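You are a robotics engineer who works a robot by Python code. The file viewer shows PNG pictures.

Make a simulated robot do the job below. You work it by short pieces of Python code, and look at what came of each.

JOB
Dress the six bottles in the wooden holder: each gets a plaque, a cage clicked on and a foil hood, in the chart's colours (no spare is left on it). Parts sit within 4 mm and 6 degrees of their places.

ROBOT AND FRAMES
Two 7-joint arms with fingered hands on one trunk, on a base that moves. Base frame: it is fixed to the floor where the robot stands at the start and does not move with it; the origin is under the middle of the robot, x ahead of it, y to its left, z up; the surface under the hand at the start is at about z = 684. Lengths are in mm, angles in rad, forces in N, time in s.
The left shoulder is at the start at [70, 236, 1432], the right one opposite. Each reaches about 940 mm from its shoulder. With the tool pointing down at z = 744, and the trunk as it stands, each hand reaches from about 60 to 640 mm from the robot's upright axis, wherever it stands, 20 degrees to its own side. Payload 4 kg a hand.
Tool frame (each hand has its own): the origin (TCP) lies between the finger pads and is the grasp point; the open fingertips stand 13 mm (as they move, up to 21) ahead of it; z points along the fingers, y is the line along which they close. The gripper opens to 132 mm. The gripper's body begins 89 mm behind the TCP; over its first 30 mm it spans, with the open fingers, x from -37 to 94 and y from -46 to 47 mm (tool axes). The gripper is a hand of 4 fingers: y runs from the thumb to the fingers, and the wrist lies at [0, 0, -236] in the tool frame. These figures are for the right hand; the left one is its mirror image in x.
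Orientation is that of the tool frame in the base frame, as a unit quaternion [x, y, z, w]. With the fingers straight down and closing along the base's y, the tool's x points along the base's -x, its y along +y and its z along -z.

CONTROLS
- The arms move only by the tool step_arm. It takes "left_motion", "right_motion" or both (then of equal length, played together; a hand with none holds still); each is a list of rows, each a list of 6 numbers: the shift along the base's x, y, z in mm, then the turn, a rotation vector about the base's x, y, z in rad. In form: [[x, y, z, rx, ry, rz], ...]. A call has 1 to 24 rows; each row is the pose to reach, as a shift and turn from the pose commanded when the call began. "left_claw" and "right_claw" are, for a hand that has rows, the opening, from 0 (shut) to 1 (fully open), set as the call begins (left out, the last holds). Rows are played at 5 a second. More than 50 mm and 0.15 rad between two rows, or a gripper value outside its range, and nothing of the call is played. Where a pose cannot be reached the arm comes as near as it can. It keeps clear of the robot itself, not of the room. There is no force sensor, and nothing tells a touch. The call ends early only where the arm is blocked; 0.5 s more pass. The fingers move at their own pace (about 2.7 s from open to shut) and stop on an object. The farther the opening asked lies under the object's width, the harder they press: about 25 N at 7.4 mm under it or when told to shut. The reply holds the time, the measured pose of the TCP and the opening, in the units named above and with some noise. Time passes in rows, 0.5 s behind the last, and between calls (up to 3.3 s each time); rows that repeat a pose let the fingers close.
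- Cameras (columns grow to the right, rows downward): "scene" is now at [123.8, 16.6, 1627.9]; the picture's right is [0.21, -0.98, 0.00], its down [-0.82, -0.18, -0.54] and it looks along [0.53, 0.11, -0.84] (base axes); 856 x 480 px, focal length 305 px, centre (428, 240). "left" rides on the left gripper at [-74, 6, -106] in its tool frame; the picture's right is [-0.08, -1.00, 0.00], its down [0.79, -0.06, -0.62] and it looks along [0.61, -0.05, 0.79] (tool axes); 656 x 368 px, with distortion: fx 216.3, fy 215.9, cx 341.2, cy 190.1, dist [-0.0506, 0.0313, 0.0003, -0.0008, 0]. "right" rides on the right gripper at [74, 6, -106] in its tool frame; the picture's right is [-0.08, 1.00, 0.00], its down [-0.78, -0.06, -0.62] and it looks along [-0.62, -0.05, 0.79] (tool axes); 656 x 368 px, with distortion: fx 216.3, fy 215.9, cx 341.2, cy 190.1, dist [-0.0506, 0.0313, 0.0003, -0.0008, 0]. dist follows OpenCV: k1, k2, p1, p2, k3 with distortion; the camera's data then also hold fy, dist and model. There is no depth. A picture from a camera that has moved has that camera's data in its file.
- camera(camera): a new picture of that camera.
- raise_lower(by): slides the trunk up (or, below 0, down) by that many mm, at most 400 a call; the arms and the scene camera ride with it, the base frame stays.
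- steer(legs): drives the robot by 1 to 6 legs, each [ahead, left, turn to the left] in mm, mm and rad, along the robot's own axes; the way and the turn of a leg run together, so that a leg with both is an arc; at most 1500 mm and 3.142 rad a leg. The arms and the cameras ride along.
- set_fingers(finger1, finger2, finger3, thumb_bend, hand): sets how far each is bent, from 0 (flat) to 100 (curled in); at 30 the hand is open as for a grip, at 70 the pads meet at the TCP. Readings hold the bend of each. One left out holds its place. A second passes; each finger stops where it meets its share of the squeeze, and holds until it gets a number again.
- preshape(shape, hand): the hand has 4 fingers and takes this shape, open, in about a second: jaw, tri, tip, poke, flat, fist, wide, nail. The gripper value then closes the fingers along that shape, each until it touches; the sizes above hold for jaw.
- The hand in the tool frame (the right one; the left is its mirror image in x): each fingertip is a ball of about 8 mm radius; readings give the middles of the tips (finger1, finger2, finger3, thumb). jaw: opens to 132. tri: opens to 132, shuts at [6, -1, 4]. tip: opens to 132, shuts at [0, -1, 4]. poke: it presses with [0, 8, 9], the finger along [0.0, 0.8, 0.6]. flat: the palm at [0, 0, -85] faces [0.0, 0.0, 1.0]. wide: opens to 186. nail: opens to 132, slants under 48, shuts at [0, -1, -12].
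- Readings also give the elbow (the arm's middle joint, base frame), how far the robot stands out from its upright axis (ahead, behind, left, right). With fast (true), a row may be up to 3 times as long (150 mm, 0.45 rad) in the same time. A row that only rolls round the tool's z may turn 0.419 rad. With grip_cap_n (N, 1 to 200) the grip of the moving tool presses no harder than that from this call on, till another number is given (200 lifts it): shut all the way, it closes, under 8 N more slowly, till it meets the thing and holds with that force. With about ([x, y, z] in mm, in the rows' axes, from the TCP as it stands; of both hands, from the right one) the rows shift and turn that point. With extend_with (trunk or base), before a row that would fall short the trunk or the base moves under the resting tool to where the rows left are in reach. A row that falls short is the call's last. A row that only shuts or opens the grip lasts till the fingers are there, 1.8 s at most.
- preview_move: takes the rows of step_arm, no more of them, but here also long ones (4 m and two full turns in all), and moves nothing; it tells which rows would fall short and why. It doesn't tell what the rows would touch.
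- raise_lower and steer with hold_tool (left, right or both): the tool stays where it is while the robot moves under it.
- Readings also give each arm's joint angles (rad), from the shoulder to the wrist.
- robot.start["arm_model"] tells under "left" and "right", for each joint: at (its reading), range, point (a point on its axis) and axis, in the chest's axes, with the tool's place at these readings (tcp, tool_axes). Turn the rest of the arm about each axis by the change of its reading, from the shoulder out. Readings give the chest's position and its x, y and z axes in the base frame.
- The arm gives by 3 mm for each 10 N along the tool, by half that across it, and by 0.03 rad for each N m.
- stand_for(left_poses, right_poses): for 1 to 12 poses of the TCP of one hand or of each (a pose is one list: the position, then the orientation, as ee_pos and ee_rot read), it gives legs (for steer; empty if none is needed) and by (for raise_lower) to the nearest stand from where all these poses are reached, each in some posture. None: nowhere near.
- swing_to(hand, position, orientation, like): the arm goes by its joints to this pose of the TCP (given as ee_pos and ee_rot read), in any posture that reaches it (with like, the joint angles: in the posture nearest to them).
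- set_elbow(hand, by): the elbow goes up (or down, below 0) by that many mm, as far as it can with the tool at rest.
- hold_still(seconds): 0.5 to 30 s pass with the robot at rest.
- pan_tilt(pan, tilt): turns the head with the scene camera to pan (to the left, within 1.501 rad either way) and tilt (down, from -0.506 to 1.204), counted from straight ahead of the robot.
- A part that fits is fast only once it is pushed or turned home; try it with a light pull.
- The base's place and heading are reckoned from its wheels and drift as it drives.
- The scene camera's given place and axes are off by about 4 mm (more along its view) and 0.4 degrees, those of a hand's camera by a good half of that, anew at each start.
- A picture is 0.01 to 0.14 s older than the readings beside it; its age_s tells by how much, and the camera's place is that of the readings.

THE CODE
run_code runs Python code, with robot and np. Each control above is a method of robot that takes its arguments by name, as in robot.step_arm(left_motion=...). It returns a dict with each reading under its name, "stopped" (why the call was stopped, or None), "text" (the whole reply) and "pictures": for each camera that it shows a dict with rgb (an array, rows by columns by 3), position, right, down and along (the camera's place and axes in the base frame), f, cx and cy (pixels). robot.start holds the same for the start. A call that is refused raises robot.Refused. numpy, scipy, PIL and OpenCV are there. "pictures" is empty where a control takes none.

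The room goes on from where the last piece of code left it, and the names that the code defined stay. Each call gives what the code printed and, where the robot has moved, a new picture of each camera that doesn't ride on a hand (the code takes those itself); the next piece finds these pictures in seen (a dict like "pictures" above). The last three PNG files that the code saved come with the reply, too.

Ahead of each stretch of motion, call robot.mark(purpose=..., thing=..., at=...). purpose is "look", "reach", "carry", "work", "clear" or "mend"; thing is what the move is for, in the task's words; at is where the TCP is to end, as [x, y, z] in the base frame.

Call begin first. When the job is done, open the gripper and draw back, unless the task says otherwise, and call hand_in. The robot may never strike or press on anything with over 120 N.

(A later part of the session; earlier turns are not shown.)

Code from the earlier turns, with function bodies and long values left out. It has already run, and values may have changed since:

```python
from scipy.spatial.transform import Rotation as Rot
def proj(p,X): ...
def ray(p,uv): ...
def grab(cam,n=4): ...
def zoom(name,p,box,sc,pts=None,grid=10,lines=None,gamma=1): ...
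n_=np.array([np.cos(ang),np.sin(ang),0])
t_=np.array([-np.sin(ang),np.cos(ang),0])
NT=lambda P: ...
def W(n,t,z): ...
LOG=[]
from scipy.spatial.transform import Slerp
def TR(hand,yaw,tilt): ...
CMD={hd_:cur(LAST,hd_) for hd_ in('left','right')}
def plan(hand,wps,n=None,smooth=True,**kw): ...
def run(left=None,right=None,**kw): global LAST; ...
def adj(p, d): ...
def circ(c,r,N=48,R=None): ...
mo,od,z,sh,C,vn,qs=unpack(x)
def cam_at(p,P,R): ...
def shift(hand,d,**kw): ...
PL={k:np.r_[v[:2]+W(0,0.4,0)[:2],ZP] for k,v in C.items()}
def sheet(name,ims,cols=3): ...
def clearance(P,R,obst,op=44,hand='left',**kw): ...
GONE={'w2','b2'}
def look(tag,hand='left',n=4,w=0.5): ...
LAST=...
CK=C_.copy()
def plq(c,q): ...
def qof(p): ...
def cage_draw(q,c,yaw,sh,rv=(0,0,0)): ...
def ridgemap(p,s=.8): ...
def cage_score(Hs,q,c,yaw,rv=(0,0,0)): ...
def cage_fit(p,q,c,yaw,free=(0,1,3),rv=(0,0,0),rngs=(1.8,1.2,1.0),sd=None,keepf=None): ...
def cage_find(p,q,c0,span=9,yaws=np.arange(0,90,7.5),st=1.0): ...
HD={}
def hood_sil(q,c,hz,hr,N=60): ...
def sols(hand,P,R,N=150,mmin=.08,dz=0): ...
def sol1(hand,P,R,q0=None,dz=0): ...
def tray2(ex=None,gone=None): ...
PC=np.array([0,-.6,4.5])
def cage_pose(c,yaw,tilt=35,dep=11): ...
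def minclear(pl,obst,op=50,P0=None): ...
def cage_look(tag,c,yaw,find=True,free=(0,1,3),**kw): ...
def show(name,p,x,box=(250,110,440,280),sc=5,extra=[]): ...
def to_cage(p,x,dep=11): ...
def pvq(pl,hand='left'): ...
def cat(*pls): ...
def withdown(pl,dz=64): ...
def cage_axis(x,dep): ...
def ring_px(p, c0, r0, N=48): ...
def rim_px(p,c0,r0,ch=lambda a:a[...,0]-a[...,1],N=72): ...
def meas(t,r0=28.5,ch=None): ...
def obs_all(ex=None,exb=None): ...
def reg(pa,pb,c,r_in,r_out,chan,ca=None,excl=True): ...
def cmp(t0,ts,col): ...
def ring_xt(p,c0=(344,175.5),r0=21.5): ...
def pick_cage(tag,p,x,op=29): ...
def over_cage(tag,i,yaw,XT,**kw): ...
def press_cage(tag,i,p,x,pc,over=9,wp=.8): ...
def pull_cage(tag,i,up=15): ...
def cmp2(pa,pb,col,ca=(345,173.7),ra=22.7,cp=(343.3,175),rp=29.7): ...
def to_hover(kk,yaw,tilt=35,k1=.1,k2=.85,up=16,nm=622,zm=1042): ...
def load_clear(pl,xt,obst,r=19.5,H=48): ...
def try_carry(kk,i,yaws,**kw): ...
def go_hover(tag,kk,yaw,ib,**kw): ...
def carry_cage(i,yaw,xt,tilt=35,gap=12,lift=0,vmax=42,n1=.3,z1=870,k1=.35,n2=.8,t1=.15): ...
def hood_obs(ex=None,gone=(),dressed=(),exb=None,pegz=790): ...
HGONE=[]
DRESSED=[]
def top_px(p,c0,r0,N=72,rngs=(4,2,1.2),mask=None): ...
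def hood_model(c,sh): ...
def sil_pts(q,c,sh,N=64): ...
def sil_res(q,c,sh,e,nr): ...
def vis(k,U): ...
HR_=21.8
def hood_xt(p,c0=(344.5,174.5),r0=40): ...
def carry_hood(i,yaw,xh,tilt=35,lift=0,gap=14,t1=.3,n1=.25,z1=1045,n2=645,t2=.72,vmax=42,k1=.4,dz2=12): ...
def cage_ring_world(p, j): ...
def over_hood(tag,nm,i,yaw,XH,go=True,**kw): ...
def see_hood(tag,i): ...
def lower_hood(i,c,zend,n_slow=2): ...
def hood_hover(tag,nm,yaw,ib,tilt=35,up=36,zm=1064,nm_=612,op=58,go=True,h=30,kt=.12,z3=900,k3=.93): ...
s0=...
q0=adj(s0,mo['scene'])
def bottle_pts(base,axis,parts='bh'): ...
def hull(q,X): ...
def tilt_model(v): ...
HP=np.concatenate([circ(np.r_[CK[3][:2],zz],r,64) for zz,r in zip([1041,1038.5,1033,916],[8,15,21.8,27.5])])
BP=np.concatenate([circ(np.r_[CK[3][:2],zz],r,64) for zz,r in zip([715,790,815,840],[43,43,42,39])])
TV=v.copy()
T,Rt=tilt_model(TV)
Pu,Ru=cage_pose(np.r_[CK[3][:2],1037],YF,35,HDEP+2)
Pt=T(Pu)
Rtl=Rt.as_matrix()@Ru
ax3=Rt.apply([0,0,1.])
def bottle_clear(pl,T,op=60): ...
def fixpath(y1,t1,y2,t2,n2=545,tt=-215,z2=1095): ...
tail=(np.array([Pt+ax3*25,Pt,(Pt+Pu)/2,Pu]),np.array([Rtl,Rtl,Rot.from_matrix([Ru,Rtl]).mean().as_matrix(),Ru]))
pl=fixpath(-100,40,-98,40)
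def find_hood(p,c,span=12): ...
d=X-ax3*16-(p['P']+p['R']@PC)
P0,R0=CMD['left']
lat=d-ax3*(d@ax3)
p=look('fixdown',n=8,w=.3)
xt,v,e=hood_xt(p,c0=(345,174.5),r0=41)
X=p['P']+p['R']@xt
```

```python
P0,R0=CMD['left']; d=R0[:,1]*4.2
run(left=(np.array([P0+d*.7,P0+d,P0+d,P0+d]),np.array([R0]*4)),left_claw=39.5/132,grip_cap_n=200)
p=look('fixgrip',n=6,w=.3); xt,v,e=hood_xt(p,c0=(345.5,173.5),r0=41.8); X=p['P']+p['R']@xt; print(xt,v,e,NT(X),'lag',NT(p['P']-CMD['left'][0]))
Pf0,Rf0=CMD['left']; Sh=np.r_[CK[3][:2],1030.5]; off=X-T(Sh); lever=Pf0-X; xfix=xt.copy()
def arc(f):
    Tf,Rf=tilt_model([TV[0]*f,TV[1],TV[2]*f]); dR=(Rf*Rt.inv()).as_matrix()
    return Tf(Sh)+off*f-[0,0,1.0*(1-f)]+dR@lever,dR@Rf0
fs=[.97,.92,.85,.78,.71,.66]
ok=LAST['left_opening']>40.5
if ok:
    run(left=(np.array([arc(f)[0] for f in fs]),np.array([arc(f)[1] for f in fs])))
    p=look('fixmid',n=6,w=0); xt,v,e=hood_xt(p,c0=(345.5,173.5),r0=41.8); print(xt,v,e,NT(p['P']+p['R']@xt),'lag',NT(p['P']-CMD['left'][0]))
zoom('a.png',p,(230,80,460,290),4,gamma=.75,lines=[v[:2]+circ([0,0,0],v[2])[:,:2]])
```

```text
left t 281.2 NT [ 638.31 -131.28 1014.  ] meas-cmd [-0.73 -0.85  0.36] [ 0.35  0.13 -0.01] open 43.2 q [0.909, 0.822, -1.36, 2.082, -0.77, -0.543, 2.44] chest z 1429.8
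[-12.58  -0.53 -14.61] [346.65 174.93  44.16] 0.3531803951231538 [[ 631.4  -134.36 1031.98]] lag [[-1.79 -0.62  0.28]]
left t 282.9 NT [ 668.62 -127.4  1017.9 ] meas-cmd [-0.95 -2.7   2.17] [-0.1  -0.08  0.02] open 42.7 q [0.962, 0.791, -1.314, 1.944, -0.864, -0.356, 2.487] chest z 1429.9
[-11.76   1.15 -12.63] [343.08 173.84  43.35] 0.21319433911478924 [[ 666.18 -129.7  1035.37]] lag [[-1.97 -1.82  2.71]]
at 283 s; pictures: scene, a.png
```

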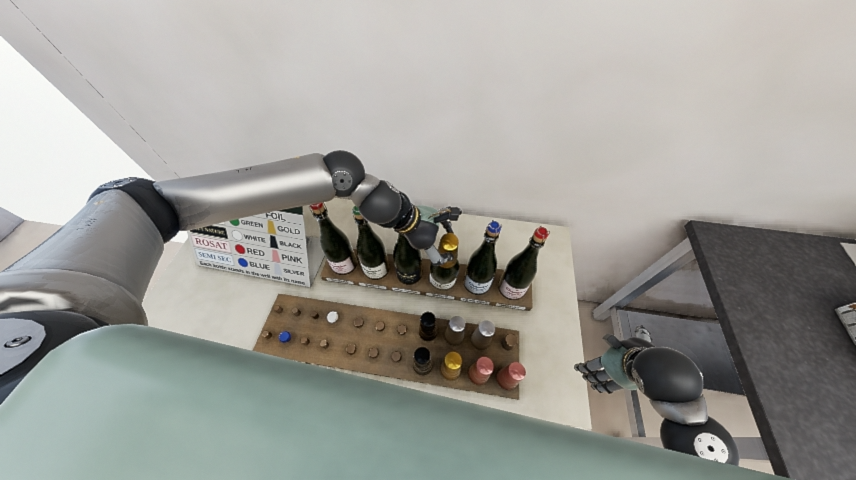

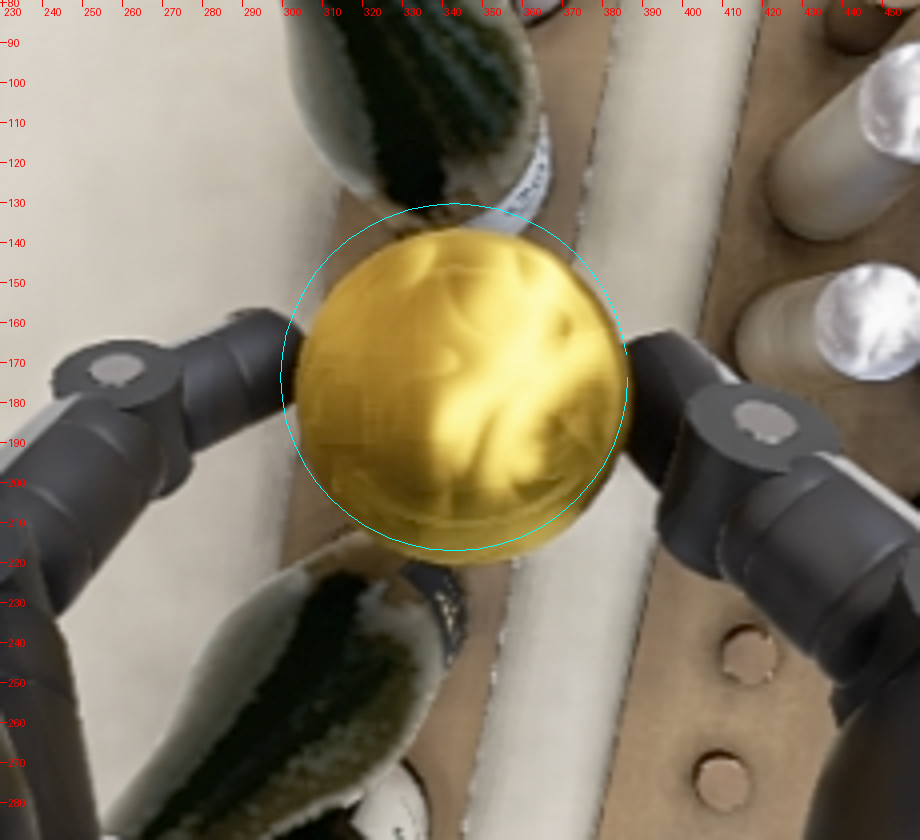

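```python
def hood_xt(p,c0=(345,175),r0=41,span=6):
    best=None
    for rr in (r0-1.2,r0+1.2):
        for du in np.arange(-span,span+.1,2):
            for dv in np.arange(-span,span+.1,2):
                v,e,n=top_px(p,(c0[0]+du,c0[1]+dv),rr,rngs=(1.8,1.2),mask=lambda nr:np.abs(nr[:,0])<.94)
                sc=n/(e+.08)
                if best is None or sc>best[0]: best=(sc,v,e,n)
    _,v,e,n=best; qt=cam_at(p,np.zeros(3),np.eye(3)); d=ray(qt,v[:2])[0]
    return qt['position']+d*HR_*216.1/v[2],v,e
T_={p_['tag']:p_ for p_ in LOG}; ims=[]
for t in('fixgrip','fixmid'):
    p_=T_[t]; xt,v,e=hood_xt(p_,r0=42); print(t,xt,v,e,NT(p_['P']+p_['R']@xt)); ims.append(zoom(None,p_,(280,110,410,240),5,gamma=.75,lines=[v[:2]+circ([0,0,0],v[2])[:,:2]]))
sheet('a.png',ims,2)
print([NT(tilt_model([TV[0]*f,TV[1],TV[2]*f])[0](Sh))[0].round(1).tolist() for f in(1,.66,.4,.2,0)])
```

```text
fixgrip [ -7.89  -0.91 -11.21] [346.39 178.73  42.  ] 0.10465342195902494 [[ 632.46 -132.19 1026.7 ]]
fixmid [ -7.79  -0.32 -11.18] [345.23 178.78  41.98] 0.11566904991426696 [[ 665.18 -127.33 1031.71]]
[[632.7, -134.3, 1026.4], [665.2, -128.3, 1031.5], [690.3, -123.7, 1032.8], [709.6, -120.2, 1032.3], [728.9, -116.7, 1030.5]]
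at 283 s; pictures: a.png
```

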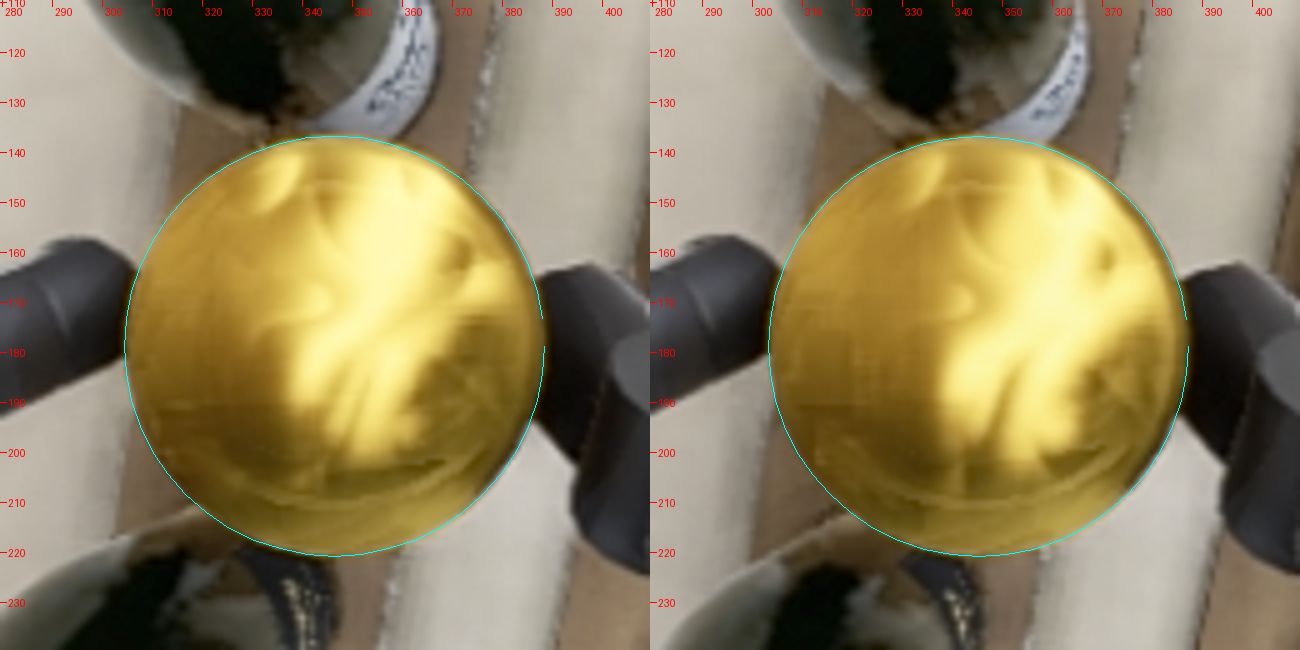

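```python
p=T_['fixmid']; xt,v,e=hood_xt(p,r0=42); Pm,Rm=CMD['left']; f0=.66
Tm,Rfm=tilt_model([TV[0]*f0,TV[1],TV[2]*f0])
def arc2(f):
    Tf,Rf=tilt_model([TV[0]*f,TV[1],TV[2]*f]); dR=(Rf*Rfm.inv()).as_matrix(); k=1-f/f0
    Pend=Tf(Sh)-dR@p['R']@xt+W(.8,.6,-1.6); Pnow=Tm(Sh)-p['R']@xt+W(.8,.6,-1.6)
    return Pend+(Pm-Pnow)*max(0,1-2*k),dR@Rm
fs=[.62,.55,.47,.39,.31,.23,.16,.10,.055,.02,0.]
run(left=(np.array([arc2(f)[0] for f in fs]),np.array([arc2(f)[1] for f in fs])))
p=look('fixup',n=8,w=0); xt,v,e=hood_xt(p,r0=42); c=p['P']+p['R']@xt; print(xt,v,e,NT(c),'lag',NT(p['P']-CMD['left'][0]))
s2=grab('scene',8); q2=adj(s2,mo['scene']); T0,_=tilt_model([0,190,0])
sheet('a.png',[zoom(None,s_,(415,200,480,300),9,gamma=.8,lines=[hull(q_,T0(HP)),hull(q_,T0(BP))]) for s_,q_ in((s0,q0),(s2,q2))],2)
```

```text
left t 285.5 NT [ 729.62 -115.81 1016.  ] meas-cmd [-0.43  0.18  0.72] [ 0.06 -0.28 -0.01] open 42.3 q [1.077, 0.672, -1.302, 1.571, -1.009, -0.019, 2.466] chest z 1432.0
[ -7.59   0.16 -11.24] [344.3  179.1   41.97] 0.10701634413382521 [[ 729.82 -115.6  1030.64]] lag [[-0.26  0.26  1.8 ]]
at 286 s; pictures: scene, a.png
```

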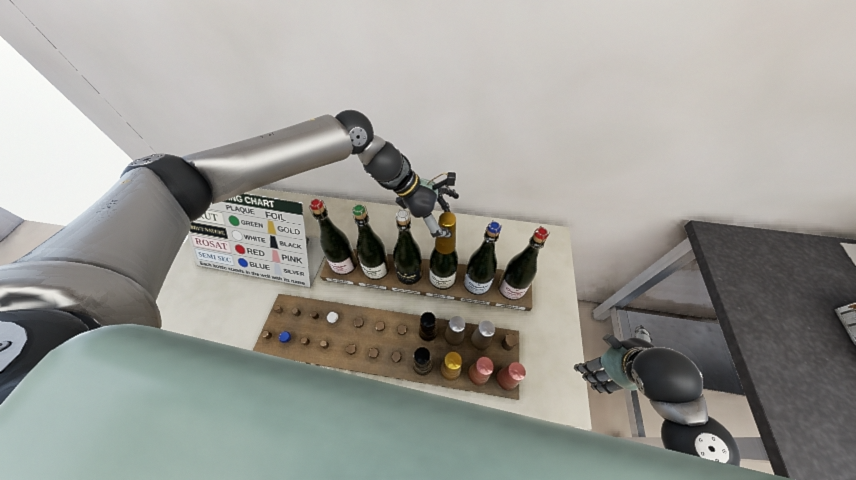

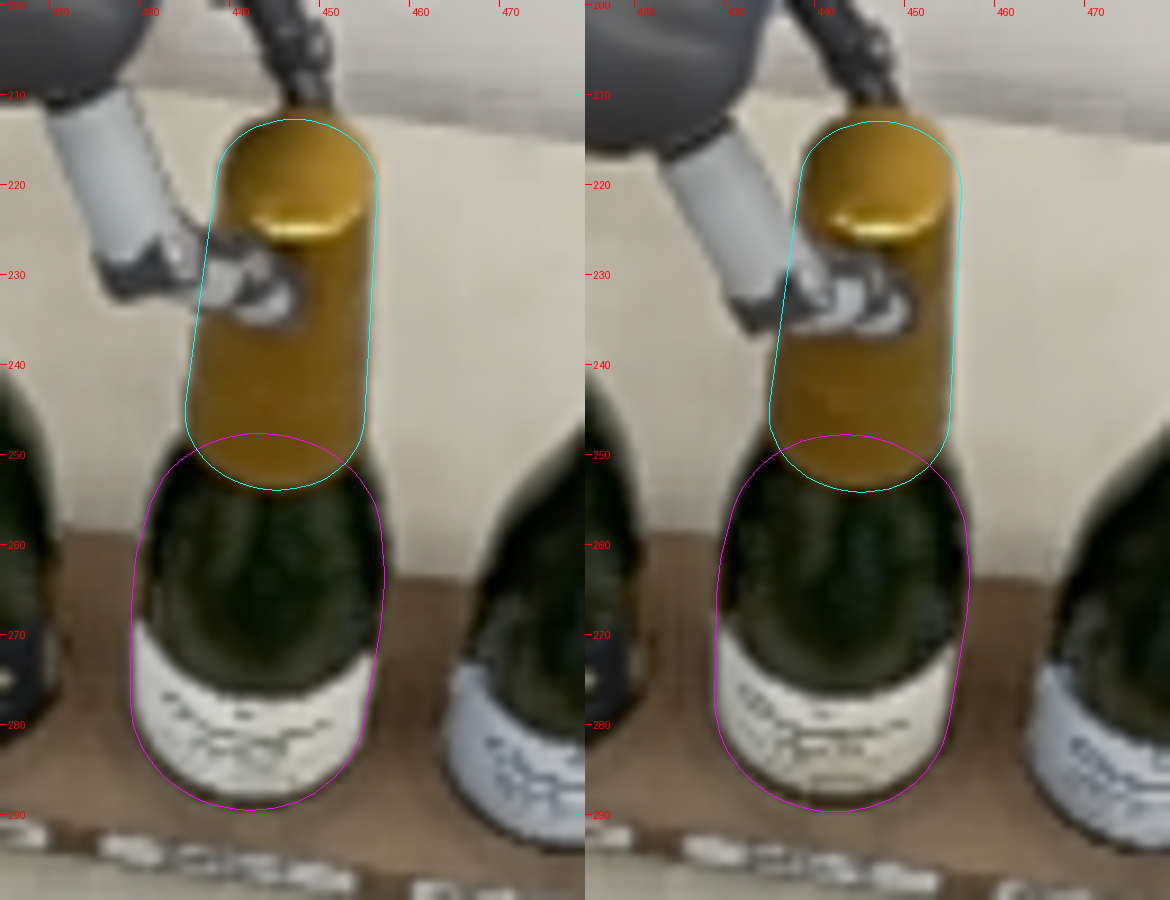

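```python
DRESSED.remove(3); XH=xt.copy(); P0,R0=CMD['left']; R1=TR('left',-84,35)
Ph=np.r_[CK[1][:2],1031.5+15+115.5]-R1@XH
up=Ph[2]+10-P0[2]
pl=plan('left',[(P0+[0,0,60],R0),(P0+[0,0,up-18],R0),(P0+t_*30+[0,0,up],R0),(Ph-t_*35+[0,0,9],R1),(Ph,R1)],vmax=30,v0=6,v1=6,acc=6)
print(len(pl[0]),pvq(withdown(pl,134)),(NT(pl[0]+pl[1]@XH)-[0,0,115.5]).round().tolist())
first=(pl[0][:3],pl[1][:3])
```

```text
16 ok [[730.0, -116.0, 919.0], [730.0, -116.0, 931.0], [730.0, -116.0, 949.0], [730.0, -116.0, 973.0], [730.0, -116.0, 1002.0], [730.0, -116.0, 1032.0], [730.0, -99.0, 1053.0], [730.0, -70.0, 1056.0], [730.0, -40.0, 1056.0], [730.0, -10.0, 1056.0], [730.0, 20.0, 1056.0], [730.0, 49.0, 1056.0], [730.0, 73.0, 1055.0], [730.0, 90.0, 1052.0], [730.0, 102.0, 1048.0], [730.0, 107.0, 1046.0]]
at 286 s; pictures: scene
```

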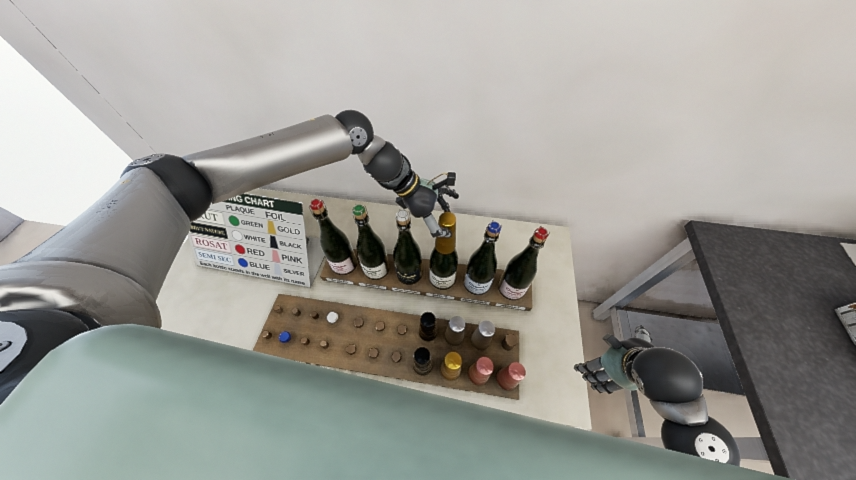

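```python
robot.mark(purpose='mend',thing='gold foil hood',at=[float(v) for v in Ph-[0,0,131]])
run(left=shift('left',W(-.6,-.6,141),vmax=28,v0=5,v1=12,acc=5))
p=look('fixlift',n=6,w=.2); xt,v,e=hood_xt(p,r0=42); c=p['P']+p['R']@xt; print(xt,XH,v,e,NT(c))
s3=grab('scene',8); q3=adj(s3,mo['scene'])
sheet('a.png',[zoom(None,s3,(415,165,480,265),9,gamma=.8),zoom(None,s3,(415,165,480,265),9,gamma=.8,lines=[hull(q3,HP-Sh+c)])],2)
```

```text
left t 287.9 NT [ 727.95 -116.3  1158.5 ] meas-cmd [-1.5   0.01  2.22] [ 0.2  -0.07  0.01] open 42.1 q [1.285, 0.707, -1.183, 1.73, -1.243, 0.068, 2.705] chest z 1429.8
[ -6.02  -0.05 -11.42] [ -7.59   0.16 -11.24] [344.43 181.77  41.68] 0.14783386426570289 [[ 727.86 -114.83 1171.06]]
at 288 s; pictures: scene, a.png
```

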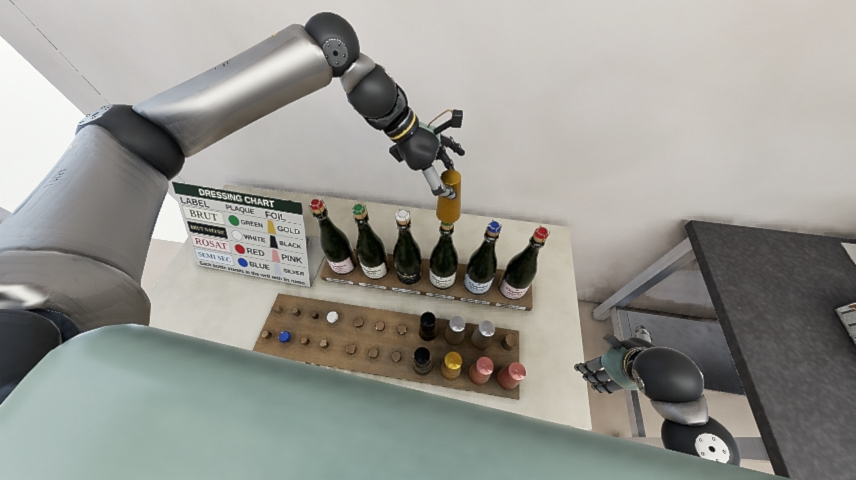

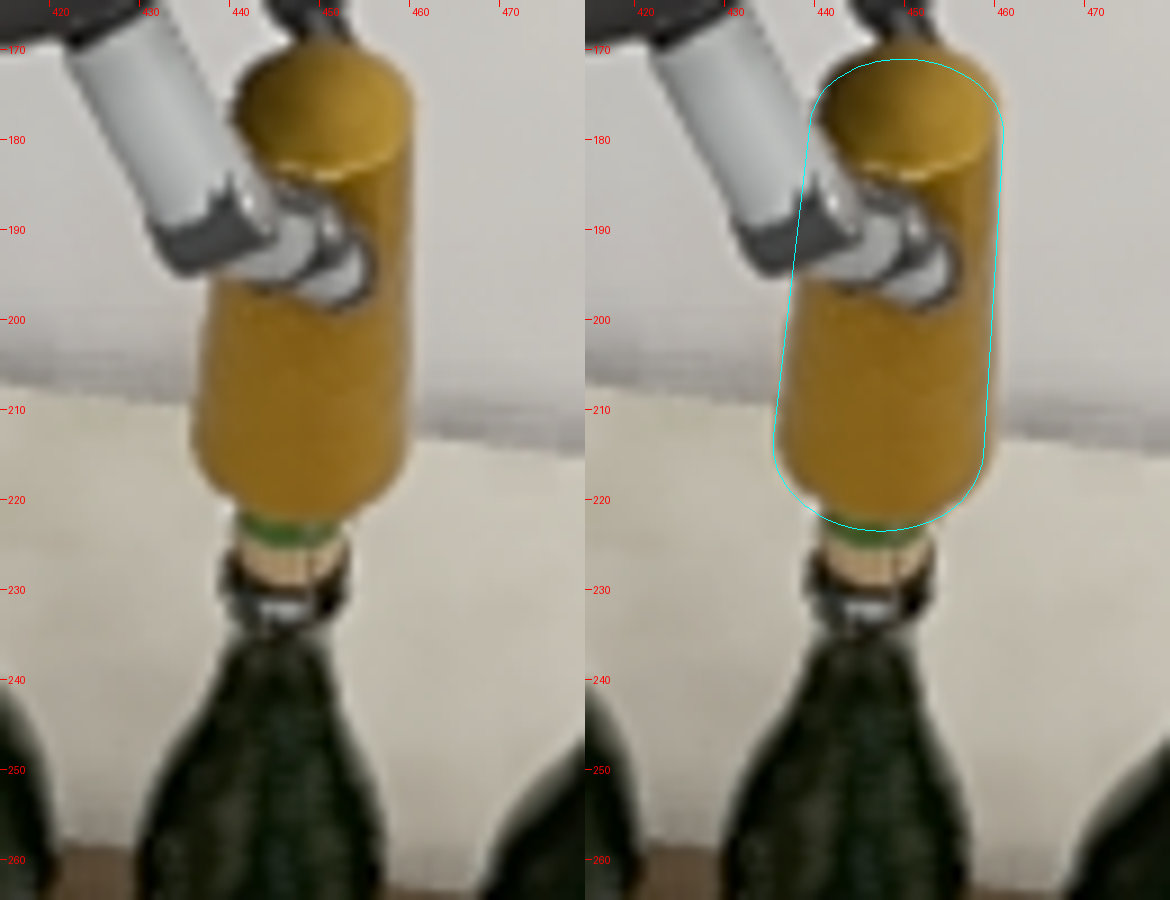

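```python
pa=p; pb=look('fixlift2',n=4,w=.2); xt2,v2,e=hood_xt(pb,c0=(344.5,182),r0=41.7,span=4); print(v,v2,robot.camera(camera='left')['time_s'] if 'time_s' in robot.camera(camera='left') else '',LAST['time_s'])
sheet('a.png',[zoom(None,p_,(280,115,410,245),5,gamma=.75) for p_ in(T_['fixmid'],pa,pb)],3)
```

```text
[344.43 181.77  41.68] [344.46 181.75  41.68]  287.9
at 288 s; pictures: a.png
```

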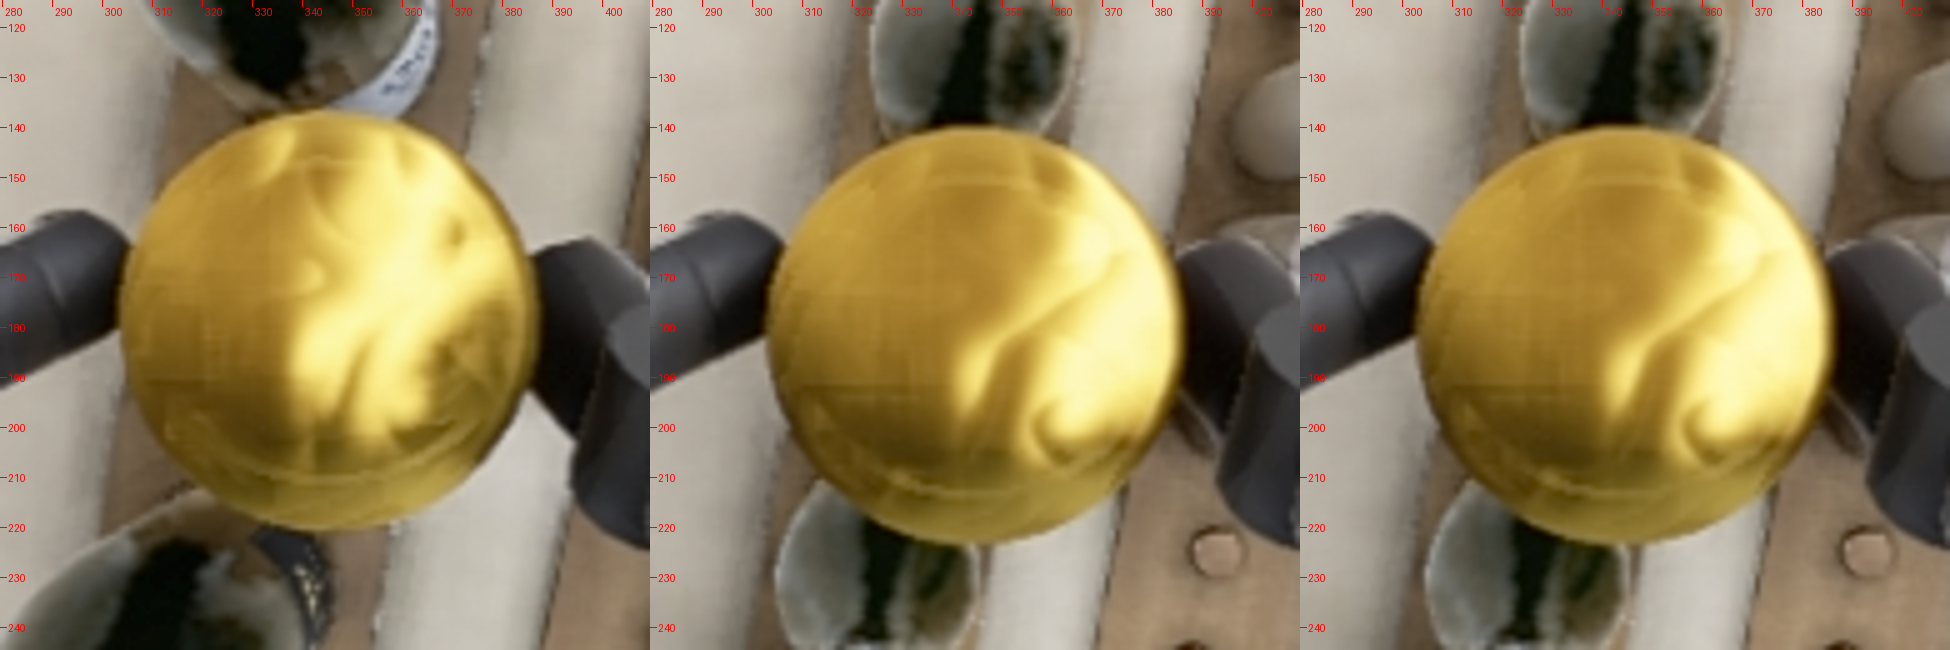

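```python
XH=xt2.copy(); P0,R0=CMD['left']; Ph=np.r_[CK[1][:2],1031.5+15+115.5]-R1@XH
pl=plan('left',[(P0+t_*40+[0,0,1],R0),(Ph-t_*35+[0,0,9],R1),(Ph,R1)],vmax=34,v0=8,v1=6,acc=7); print(len(pl[0]),pvq(withdown(pl,134)))
robot.mark(purpose='carry',thing='gold foil hood',at=[float(v) for v in Ph-[0,0,131]])
def see_hood(tag,i,c0=(345.5,174),r0=40.5):
    p=look(tag,n=8,w=.2); xt,v,e=hood_xt(p,c0=c0,r0=r0,span=4); c=p['P']+p['R']@xt; print('in hand',xt,v,'shoulder',NT(c),'cork',NT(CK[i]),'lag z %.1f'%(p['P'][2]-CMD['left'][0][2]))
    s=grab('scene',8); qs=adj(s,mo['scene']); u,v_=proj(qs,c-[0,0,85])[0].round().astype(int); box=(u-36,v_-42,u+36,v_+38)
    L=[hull(qs,HP-Sh+c),proj(qs,circ(CK[i]+[0,0,1.5],13.4)),proj(qs,circ(CK[i]+[0,0,-6],16.2))]
    sheet('a.png',[zoom(None,s,box,9,gamma=.8),zoom(None,s,box,9,gamma=.8,lines=L)],2)
    Ls=[v[:2]+circ([0,0,0],v[2])[:,:2]]
    for j in(i-1,i+1):
        if 0<=j<6: Ls+=[hull(p['q'],HP-Sh+np.r_[CK[j][:2],1030.5])] if j in DRESSED else plq(CK[j],p['q'])
    zoom('b.png',p,(270,50,420,310),4,gamma=.8,lines=Ls); p['scene']=s; return p,c
run(left=pl)
p,c=see_hood('h1over',1,c0=(344.5,182),r0=41.7)
```

```text
11 ok
left t 290.4 NT [ 728.54  105.52 1148.2 ] meas-cmd [-2.02 -0.73 -0.99] [ 0.01 -0.2  -0.19] open 41.8 q [1.3, 1.121, -1.243, 1.625, -1.276, 0.368, 2.269] chest z 1431.4
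in hand [ -6.08  -0.06 -11.6 ] [344.47 181.89  41.75] shoulder [[ 728.43  107.23 1161.04]] cork [[ 730.44  107.32 1027.73]] lag z -1.1
at 290 s; pictures: scene, a.png, b.png
```

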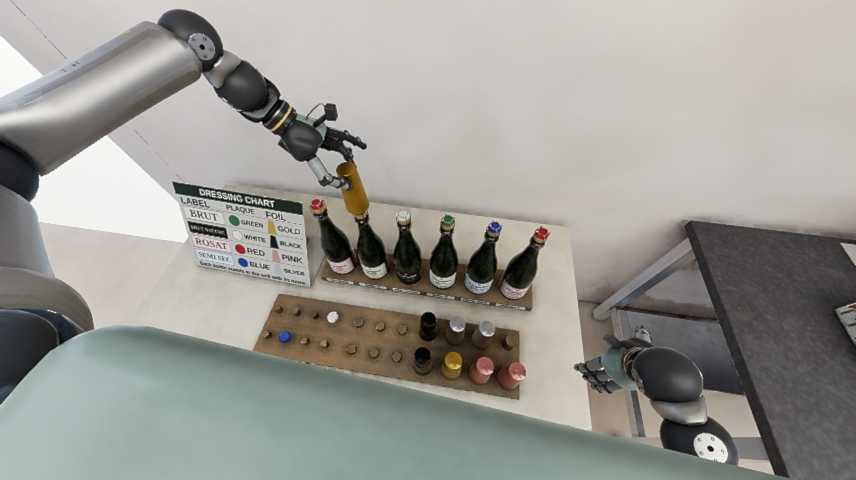

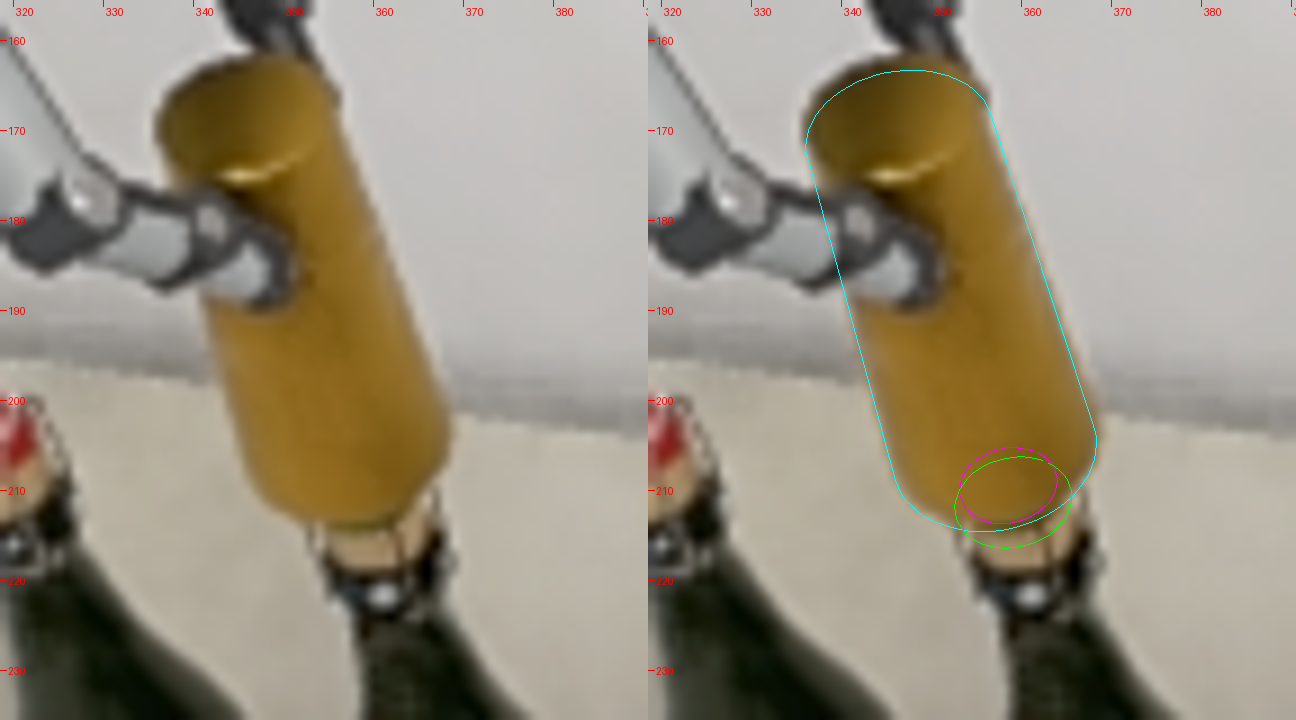

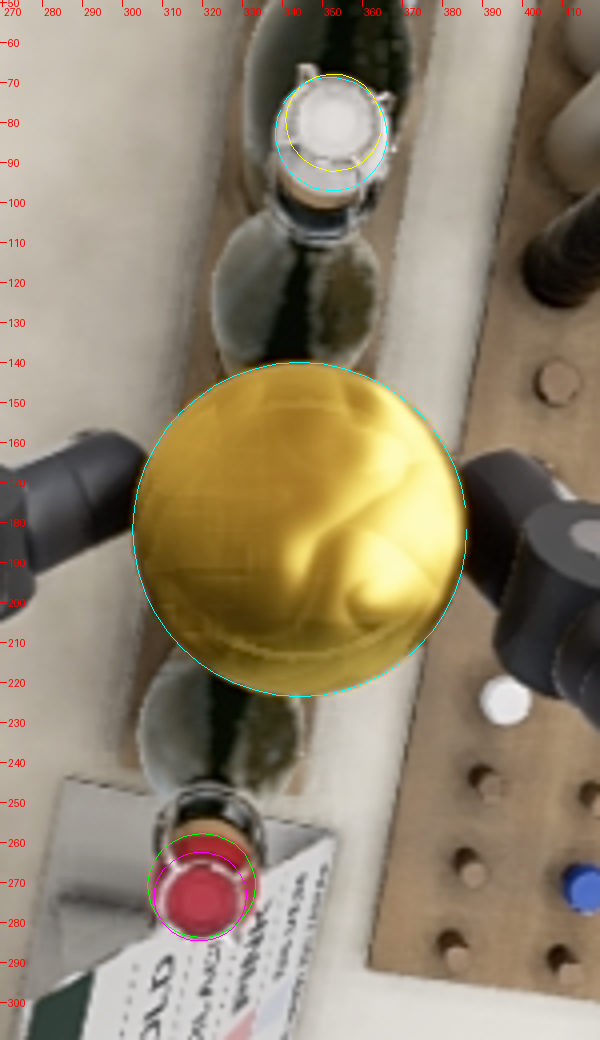

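```python
def lower_hood(i,c,zend=1027.0,dn=0):
    d=np.r_[(CK[i]-c)[:2],zend-c[2]]+n_*dn; P0,R0=CMD['left']; print('shift',NT(d))
    return run(left=plan('left',[(P0+np.r_[d[:2],-9],R0),(P0+d,R0)],vmax=20,v0=8,v1=3,acc=4))
lower_hood(1,c,1026.5)
p,c=see_hood('h1seat',1,c0=(344.5,181),r0=42)
```

```text
shift [[   2.01    0.09 -134.54]]
left t 292.8 NT [ 731.96  105.98 1015.7 ] meas-cmd [-0.74 -0.02  1.05] [-0.07 -0.32 -0.23] open 41.8 q [1.098, 1.044, -1.337, 1.471, -1.047, 0.314, 2.121] chest z 1431.4
in hand [ -6.23  -0.02 -11.6 ] [344.41 181.64  41.78] shoulder [[ 730.8   107.07 1029.34]] cork [[ 730.44  107.32 1027.73]] lag z 1.6
at 293 s; pictures: scene, a.png, b.png
```

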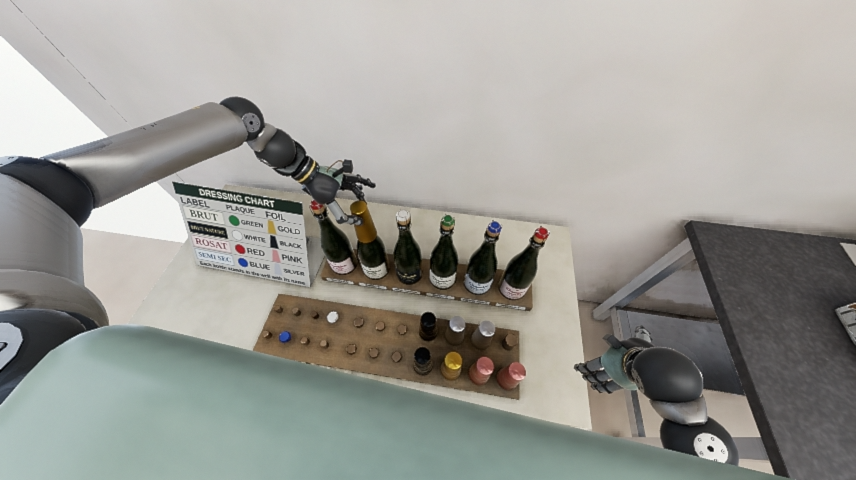

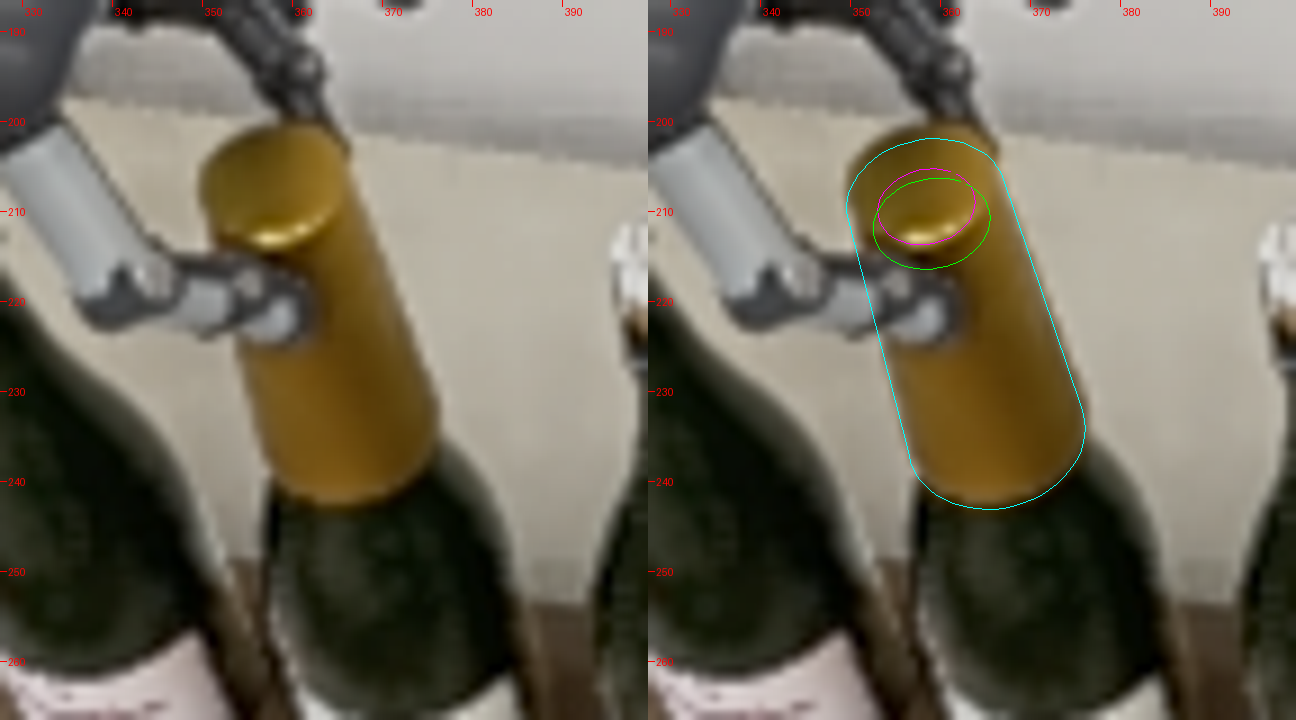

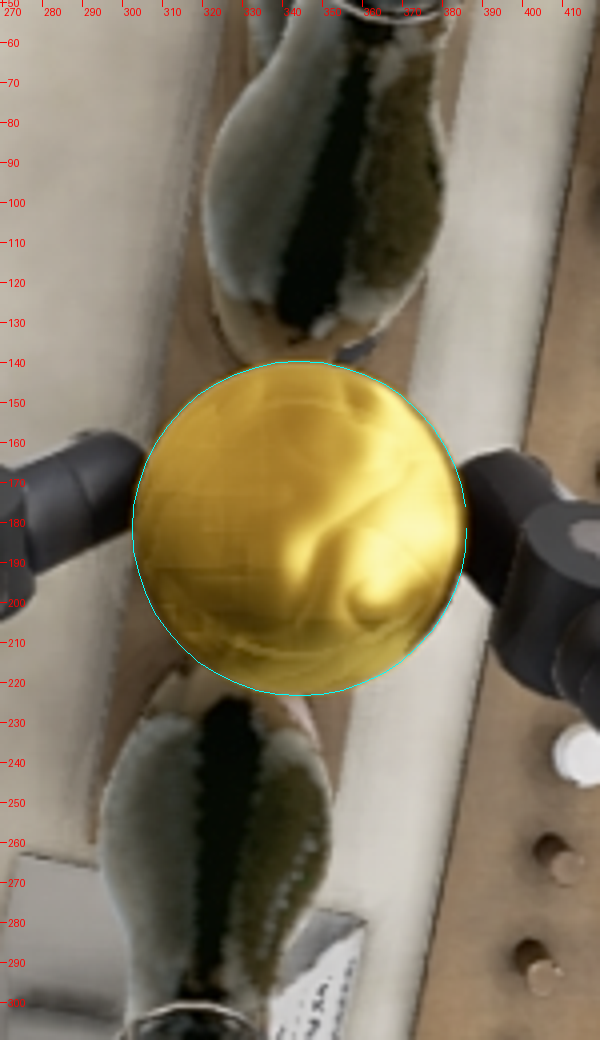

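```python
DRESSED.append(1)
def hood_obs(ex=None,gone=(),dressed=(),exb=None,pegz=735):
    o={k:(v-[0,0,1],11) if k in GONE else (v,16) for k,v in PL.items()}
    for nm,c_ in HD.items():
        if nm==ex: continue
        o[nm]=(np.r_[c_[:2],pegz],18) if nm in gone else (np.r_[c_[:2],817],23)
    o['board']=(W(500,0,704),900)
    for j in range(6):
        o['b%d'%j]=(np.r_[CK[j][:2],900],44)
        if j!=exb: o['n%d'%j]=(CK[j]+[0,0,19],24) if j in dressed else (CK[j]+[0,0,5],20)
    return o
def minclear(pl,obst,op=50,P0=None):
    PP=np.array(pl[0]); RR=Rot.from_matrix(pl[1]); s=np.linspace(0,len(PP)-1,4*len(PP)); Rs=Slerp(np.arange(len(PP)),RR)(s).as_matrix()
    Ps=np.c_[[np.interp(s,np.arange(len(PP)),PP[:,k]) for k in range(3)]].T
    r=[clearance(P,R,obst,op=op,spare=(100,88,77)) for P,R in zip(Ps,Rs)]; i=int(np.argmin([a[0] for a in r])); return round(float(r[i][0]),1),r[i][1],round(float(s[i]),1)
P0,R0=CMD['left']; Pg,Rg=cage_pose(CK[3]+[0,0,2.3],-65,35,17)
pl=plan('left',[(P0+[0,0,45],R0),(P0+[0,0,72]-t_*18,R0),(Pg+[0,0,70]+t_*45,TR('left',-70,35)),(Pg+[0,0,36],Rg)],vmax=36,v0=5,v1=6,acc=8)
print(len(pl[0]),pvq(withdown(pl,36)),minclear(pl,hood_obs(None,HGONE,DRESSED,1),56),minclear((pl[0][4:],pl[1][4:]),hood_obs(None,HGONE,DRESSED),56),clearance(Pg,Rg,hood_obs(None,HGONE,DRESSED,3),op=56,spare=(100,88,77)),(NT(pl[0])-NT(P0)).round().tolist())
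```

```text
12 ok (14.3, 'n3', 11.0) (14.3, 'n3', 7.0) (np.float64(21.28263363052063), 'n2') [[-0.0, -0.0, 7.0], [-0.0, -0.0, 21.0], [-0.0, -0.0, 44.0], [0.0, -13.0, 70.0], [-1.0, -49.0, 72.0], [-2.0, -85.0, 72.0], [-3.0, -121.0, 72.0], [-4.0, -157.0, 72.0], [-4.0, -187.0, 69.0], [-4.0, -205.0, 54.0], [-4.0, -215.0, 43.0], [-4.0, -220.0, 38.0]]
at 293 s; pictures: scene
```

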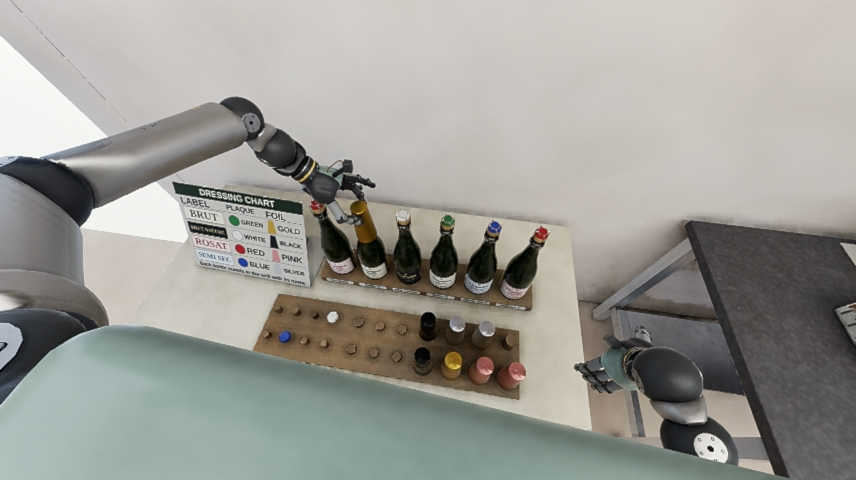

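```python
robot.mark(purpose='mend',thing='cage',at=[float(v) for v in Pg])
run(left=pl,left_claw=56/132)
p=look('t3hover',n=8,w=.3); x,s_,e,n=cage_find(p,p['q'],CK[3]+[0,0,2.5],span=5); print(NT(x[:3]),x[3]-90,s_,e,n)
show('a.png',p,x,box=(285,115,405,235),sc=7,extra=plq(CK[3],p['q']))
```

```text
left t 295.6 NT [ 726.7  -113.92 1051.4 ] meas-cmd [-1.61 -0.24 -1.32] [ 0.13  0.03 -0.15] open 55.9 q [1.08, 0.752, -1.29, 1.81, -0.96, -0.255, 2.875] chest z 1432.2
[[ 731.14 -115.54 1030.23]] -64.78412780168635 4.840749062494951 0.28138970224266013 111
at 296 s; pictures: scene, a.png
```

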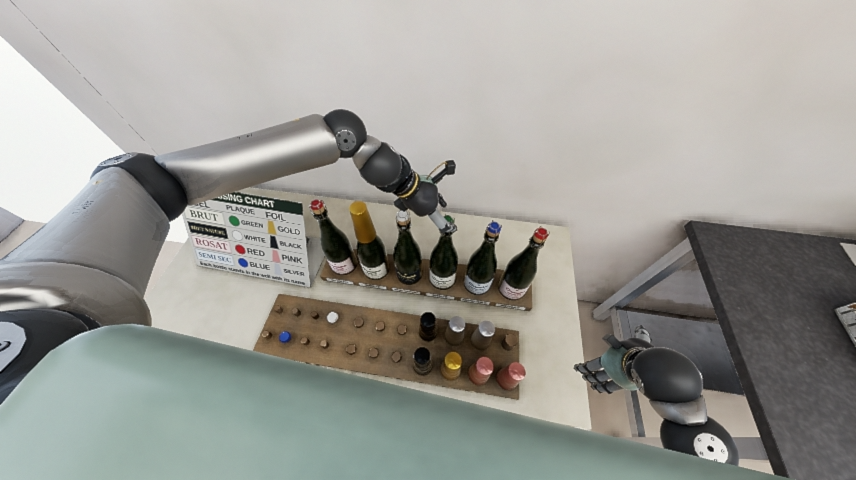

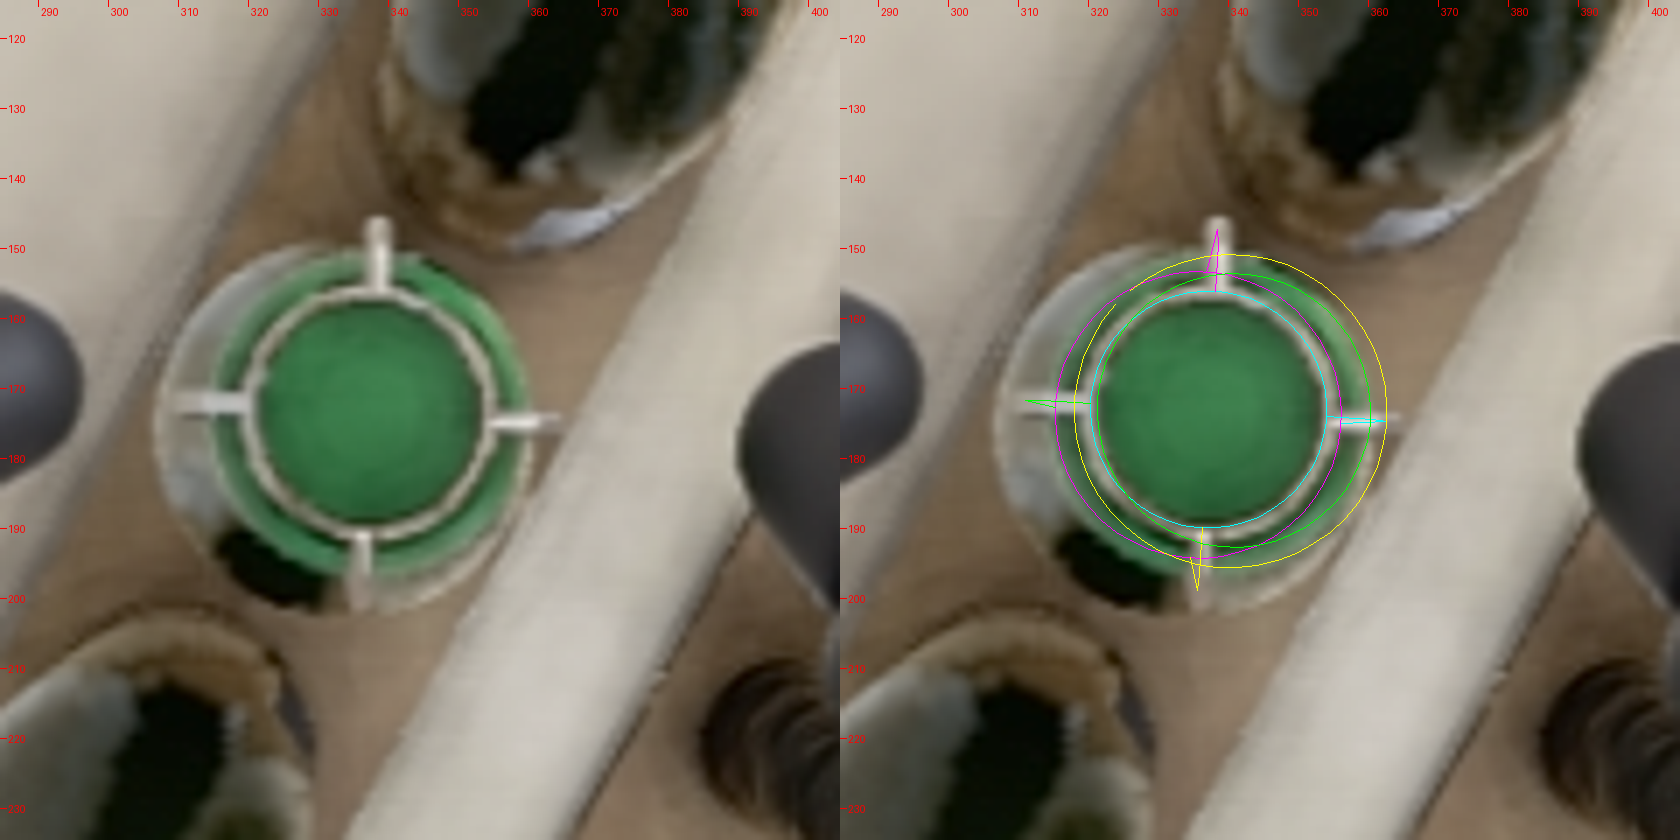

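```python
CK3_old=CK[3].copy(); CK[3]=np.r_[x[:2]*.8+CK[3][:2]*.2,CK[3][2]]
d=to_cage(p,x,16); d[:2]*=.8; P0,R0=CMD['left']
run(left=plan('left',[(P0+d*[.85,.85,.4],R0),(P0+d,R0)],vmax=14,v0=10,v1=6,acc=6))
p=look('t3down',n=6); xt,v=ring_xt(p,c0=(343,174.5),r0=22.3); x=np.r_[p['P']+p['R']@xt,x[3],0,0]; d=to_cage(p,x,17); print(NT(d),v)
if np.abs(d[:2]).max()<3.5:
    P0,R0=CMD['left']; d=d*[.8,.8,0]
    run(left=(np.array([P0+d]*4),np.array([R0]*4)),left_claw=33.5/132)
    pa=look('t3grip',n=8,w=0); run(left=shift('left',[0,0,9],n=3)); pb=look('t3pull',n=8,w=0); print('lags',pa['P'][2]-pa['cmd'][0][2],pb['P'][2]-pb['cmd'][0][2])
    cmp2(pa,pb,'g',ca=(343.5,174.5),ra=22.3,cp=(343.5,174.5),rp=29)
else: show('a.png',p,x)
```

```text
left t 296.7 NT [ 730.35 -113.   1017.5 ] meas-cmd [-0.95  0.14 -1.02] [ 0.   -0.06 -0.31] open 55.9 q [1.028, 0.735, -1.307, 1.745, -0.895, -0.26, 2.793] chest z 1432.2
[[0.3  0.6  1.31]] [345.21 174.57  22.35]
left t 298.8 NT [ 731.22 -112.81 1019.1 ] meas-cmd [-0.26  0.01  0.58] [ 0.   -0.06 -0.31] open 36.0 q [1.028, 0.735, -1.307, 1.747, -0.895, -0.262, 2.794] chest z 1432.2
left t 299.9 NT [ 731.56 -113.1  1025.1 ] meas-cmd [ 0.14 -0.19 -2.42] [ 0.13  0.03 -0.15] open 34.5 q [1.063, 0.745, -1.332, 1.77, -0.899, -0.253, 2.829] chest z 1431.6
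lags 0.3137520790298822 -1.9481405052447371
ring 22.253482245332318 rim [345.47 174.54  28.73] ratio 0.774 | ring scale 0.9351 plaque 0.9382 hand up 8.1 cage up 0.1 Pz up 6.7
at 300 s; pictures: scene, a.png
```

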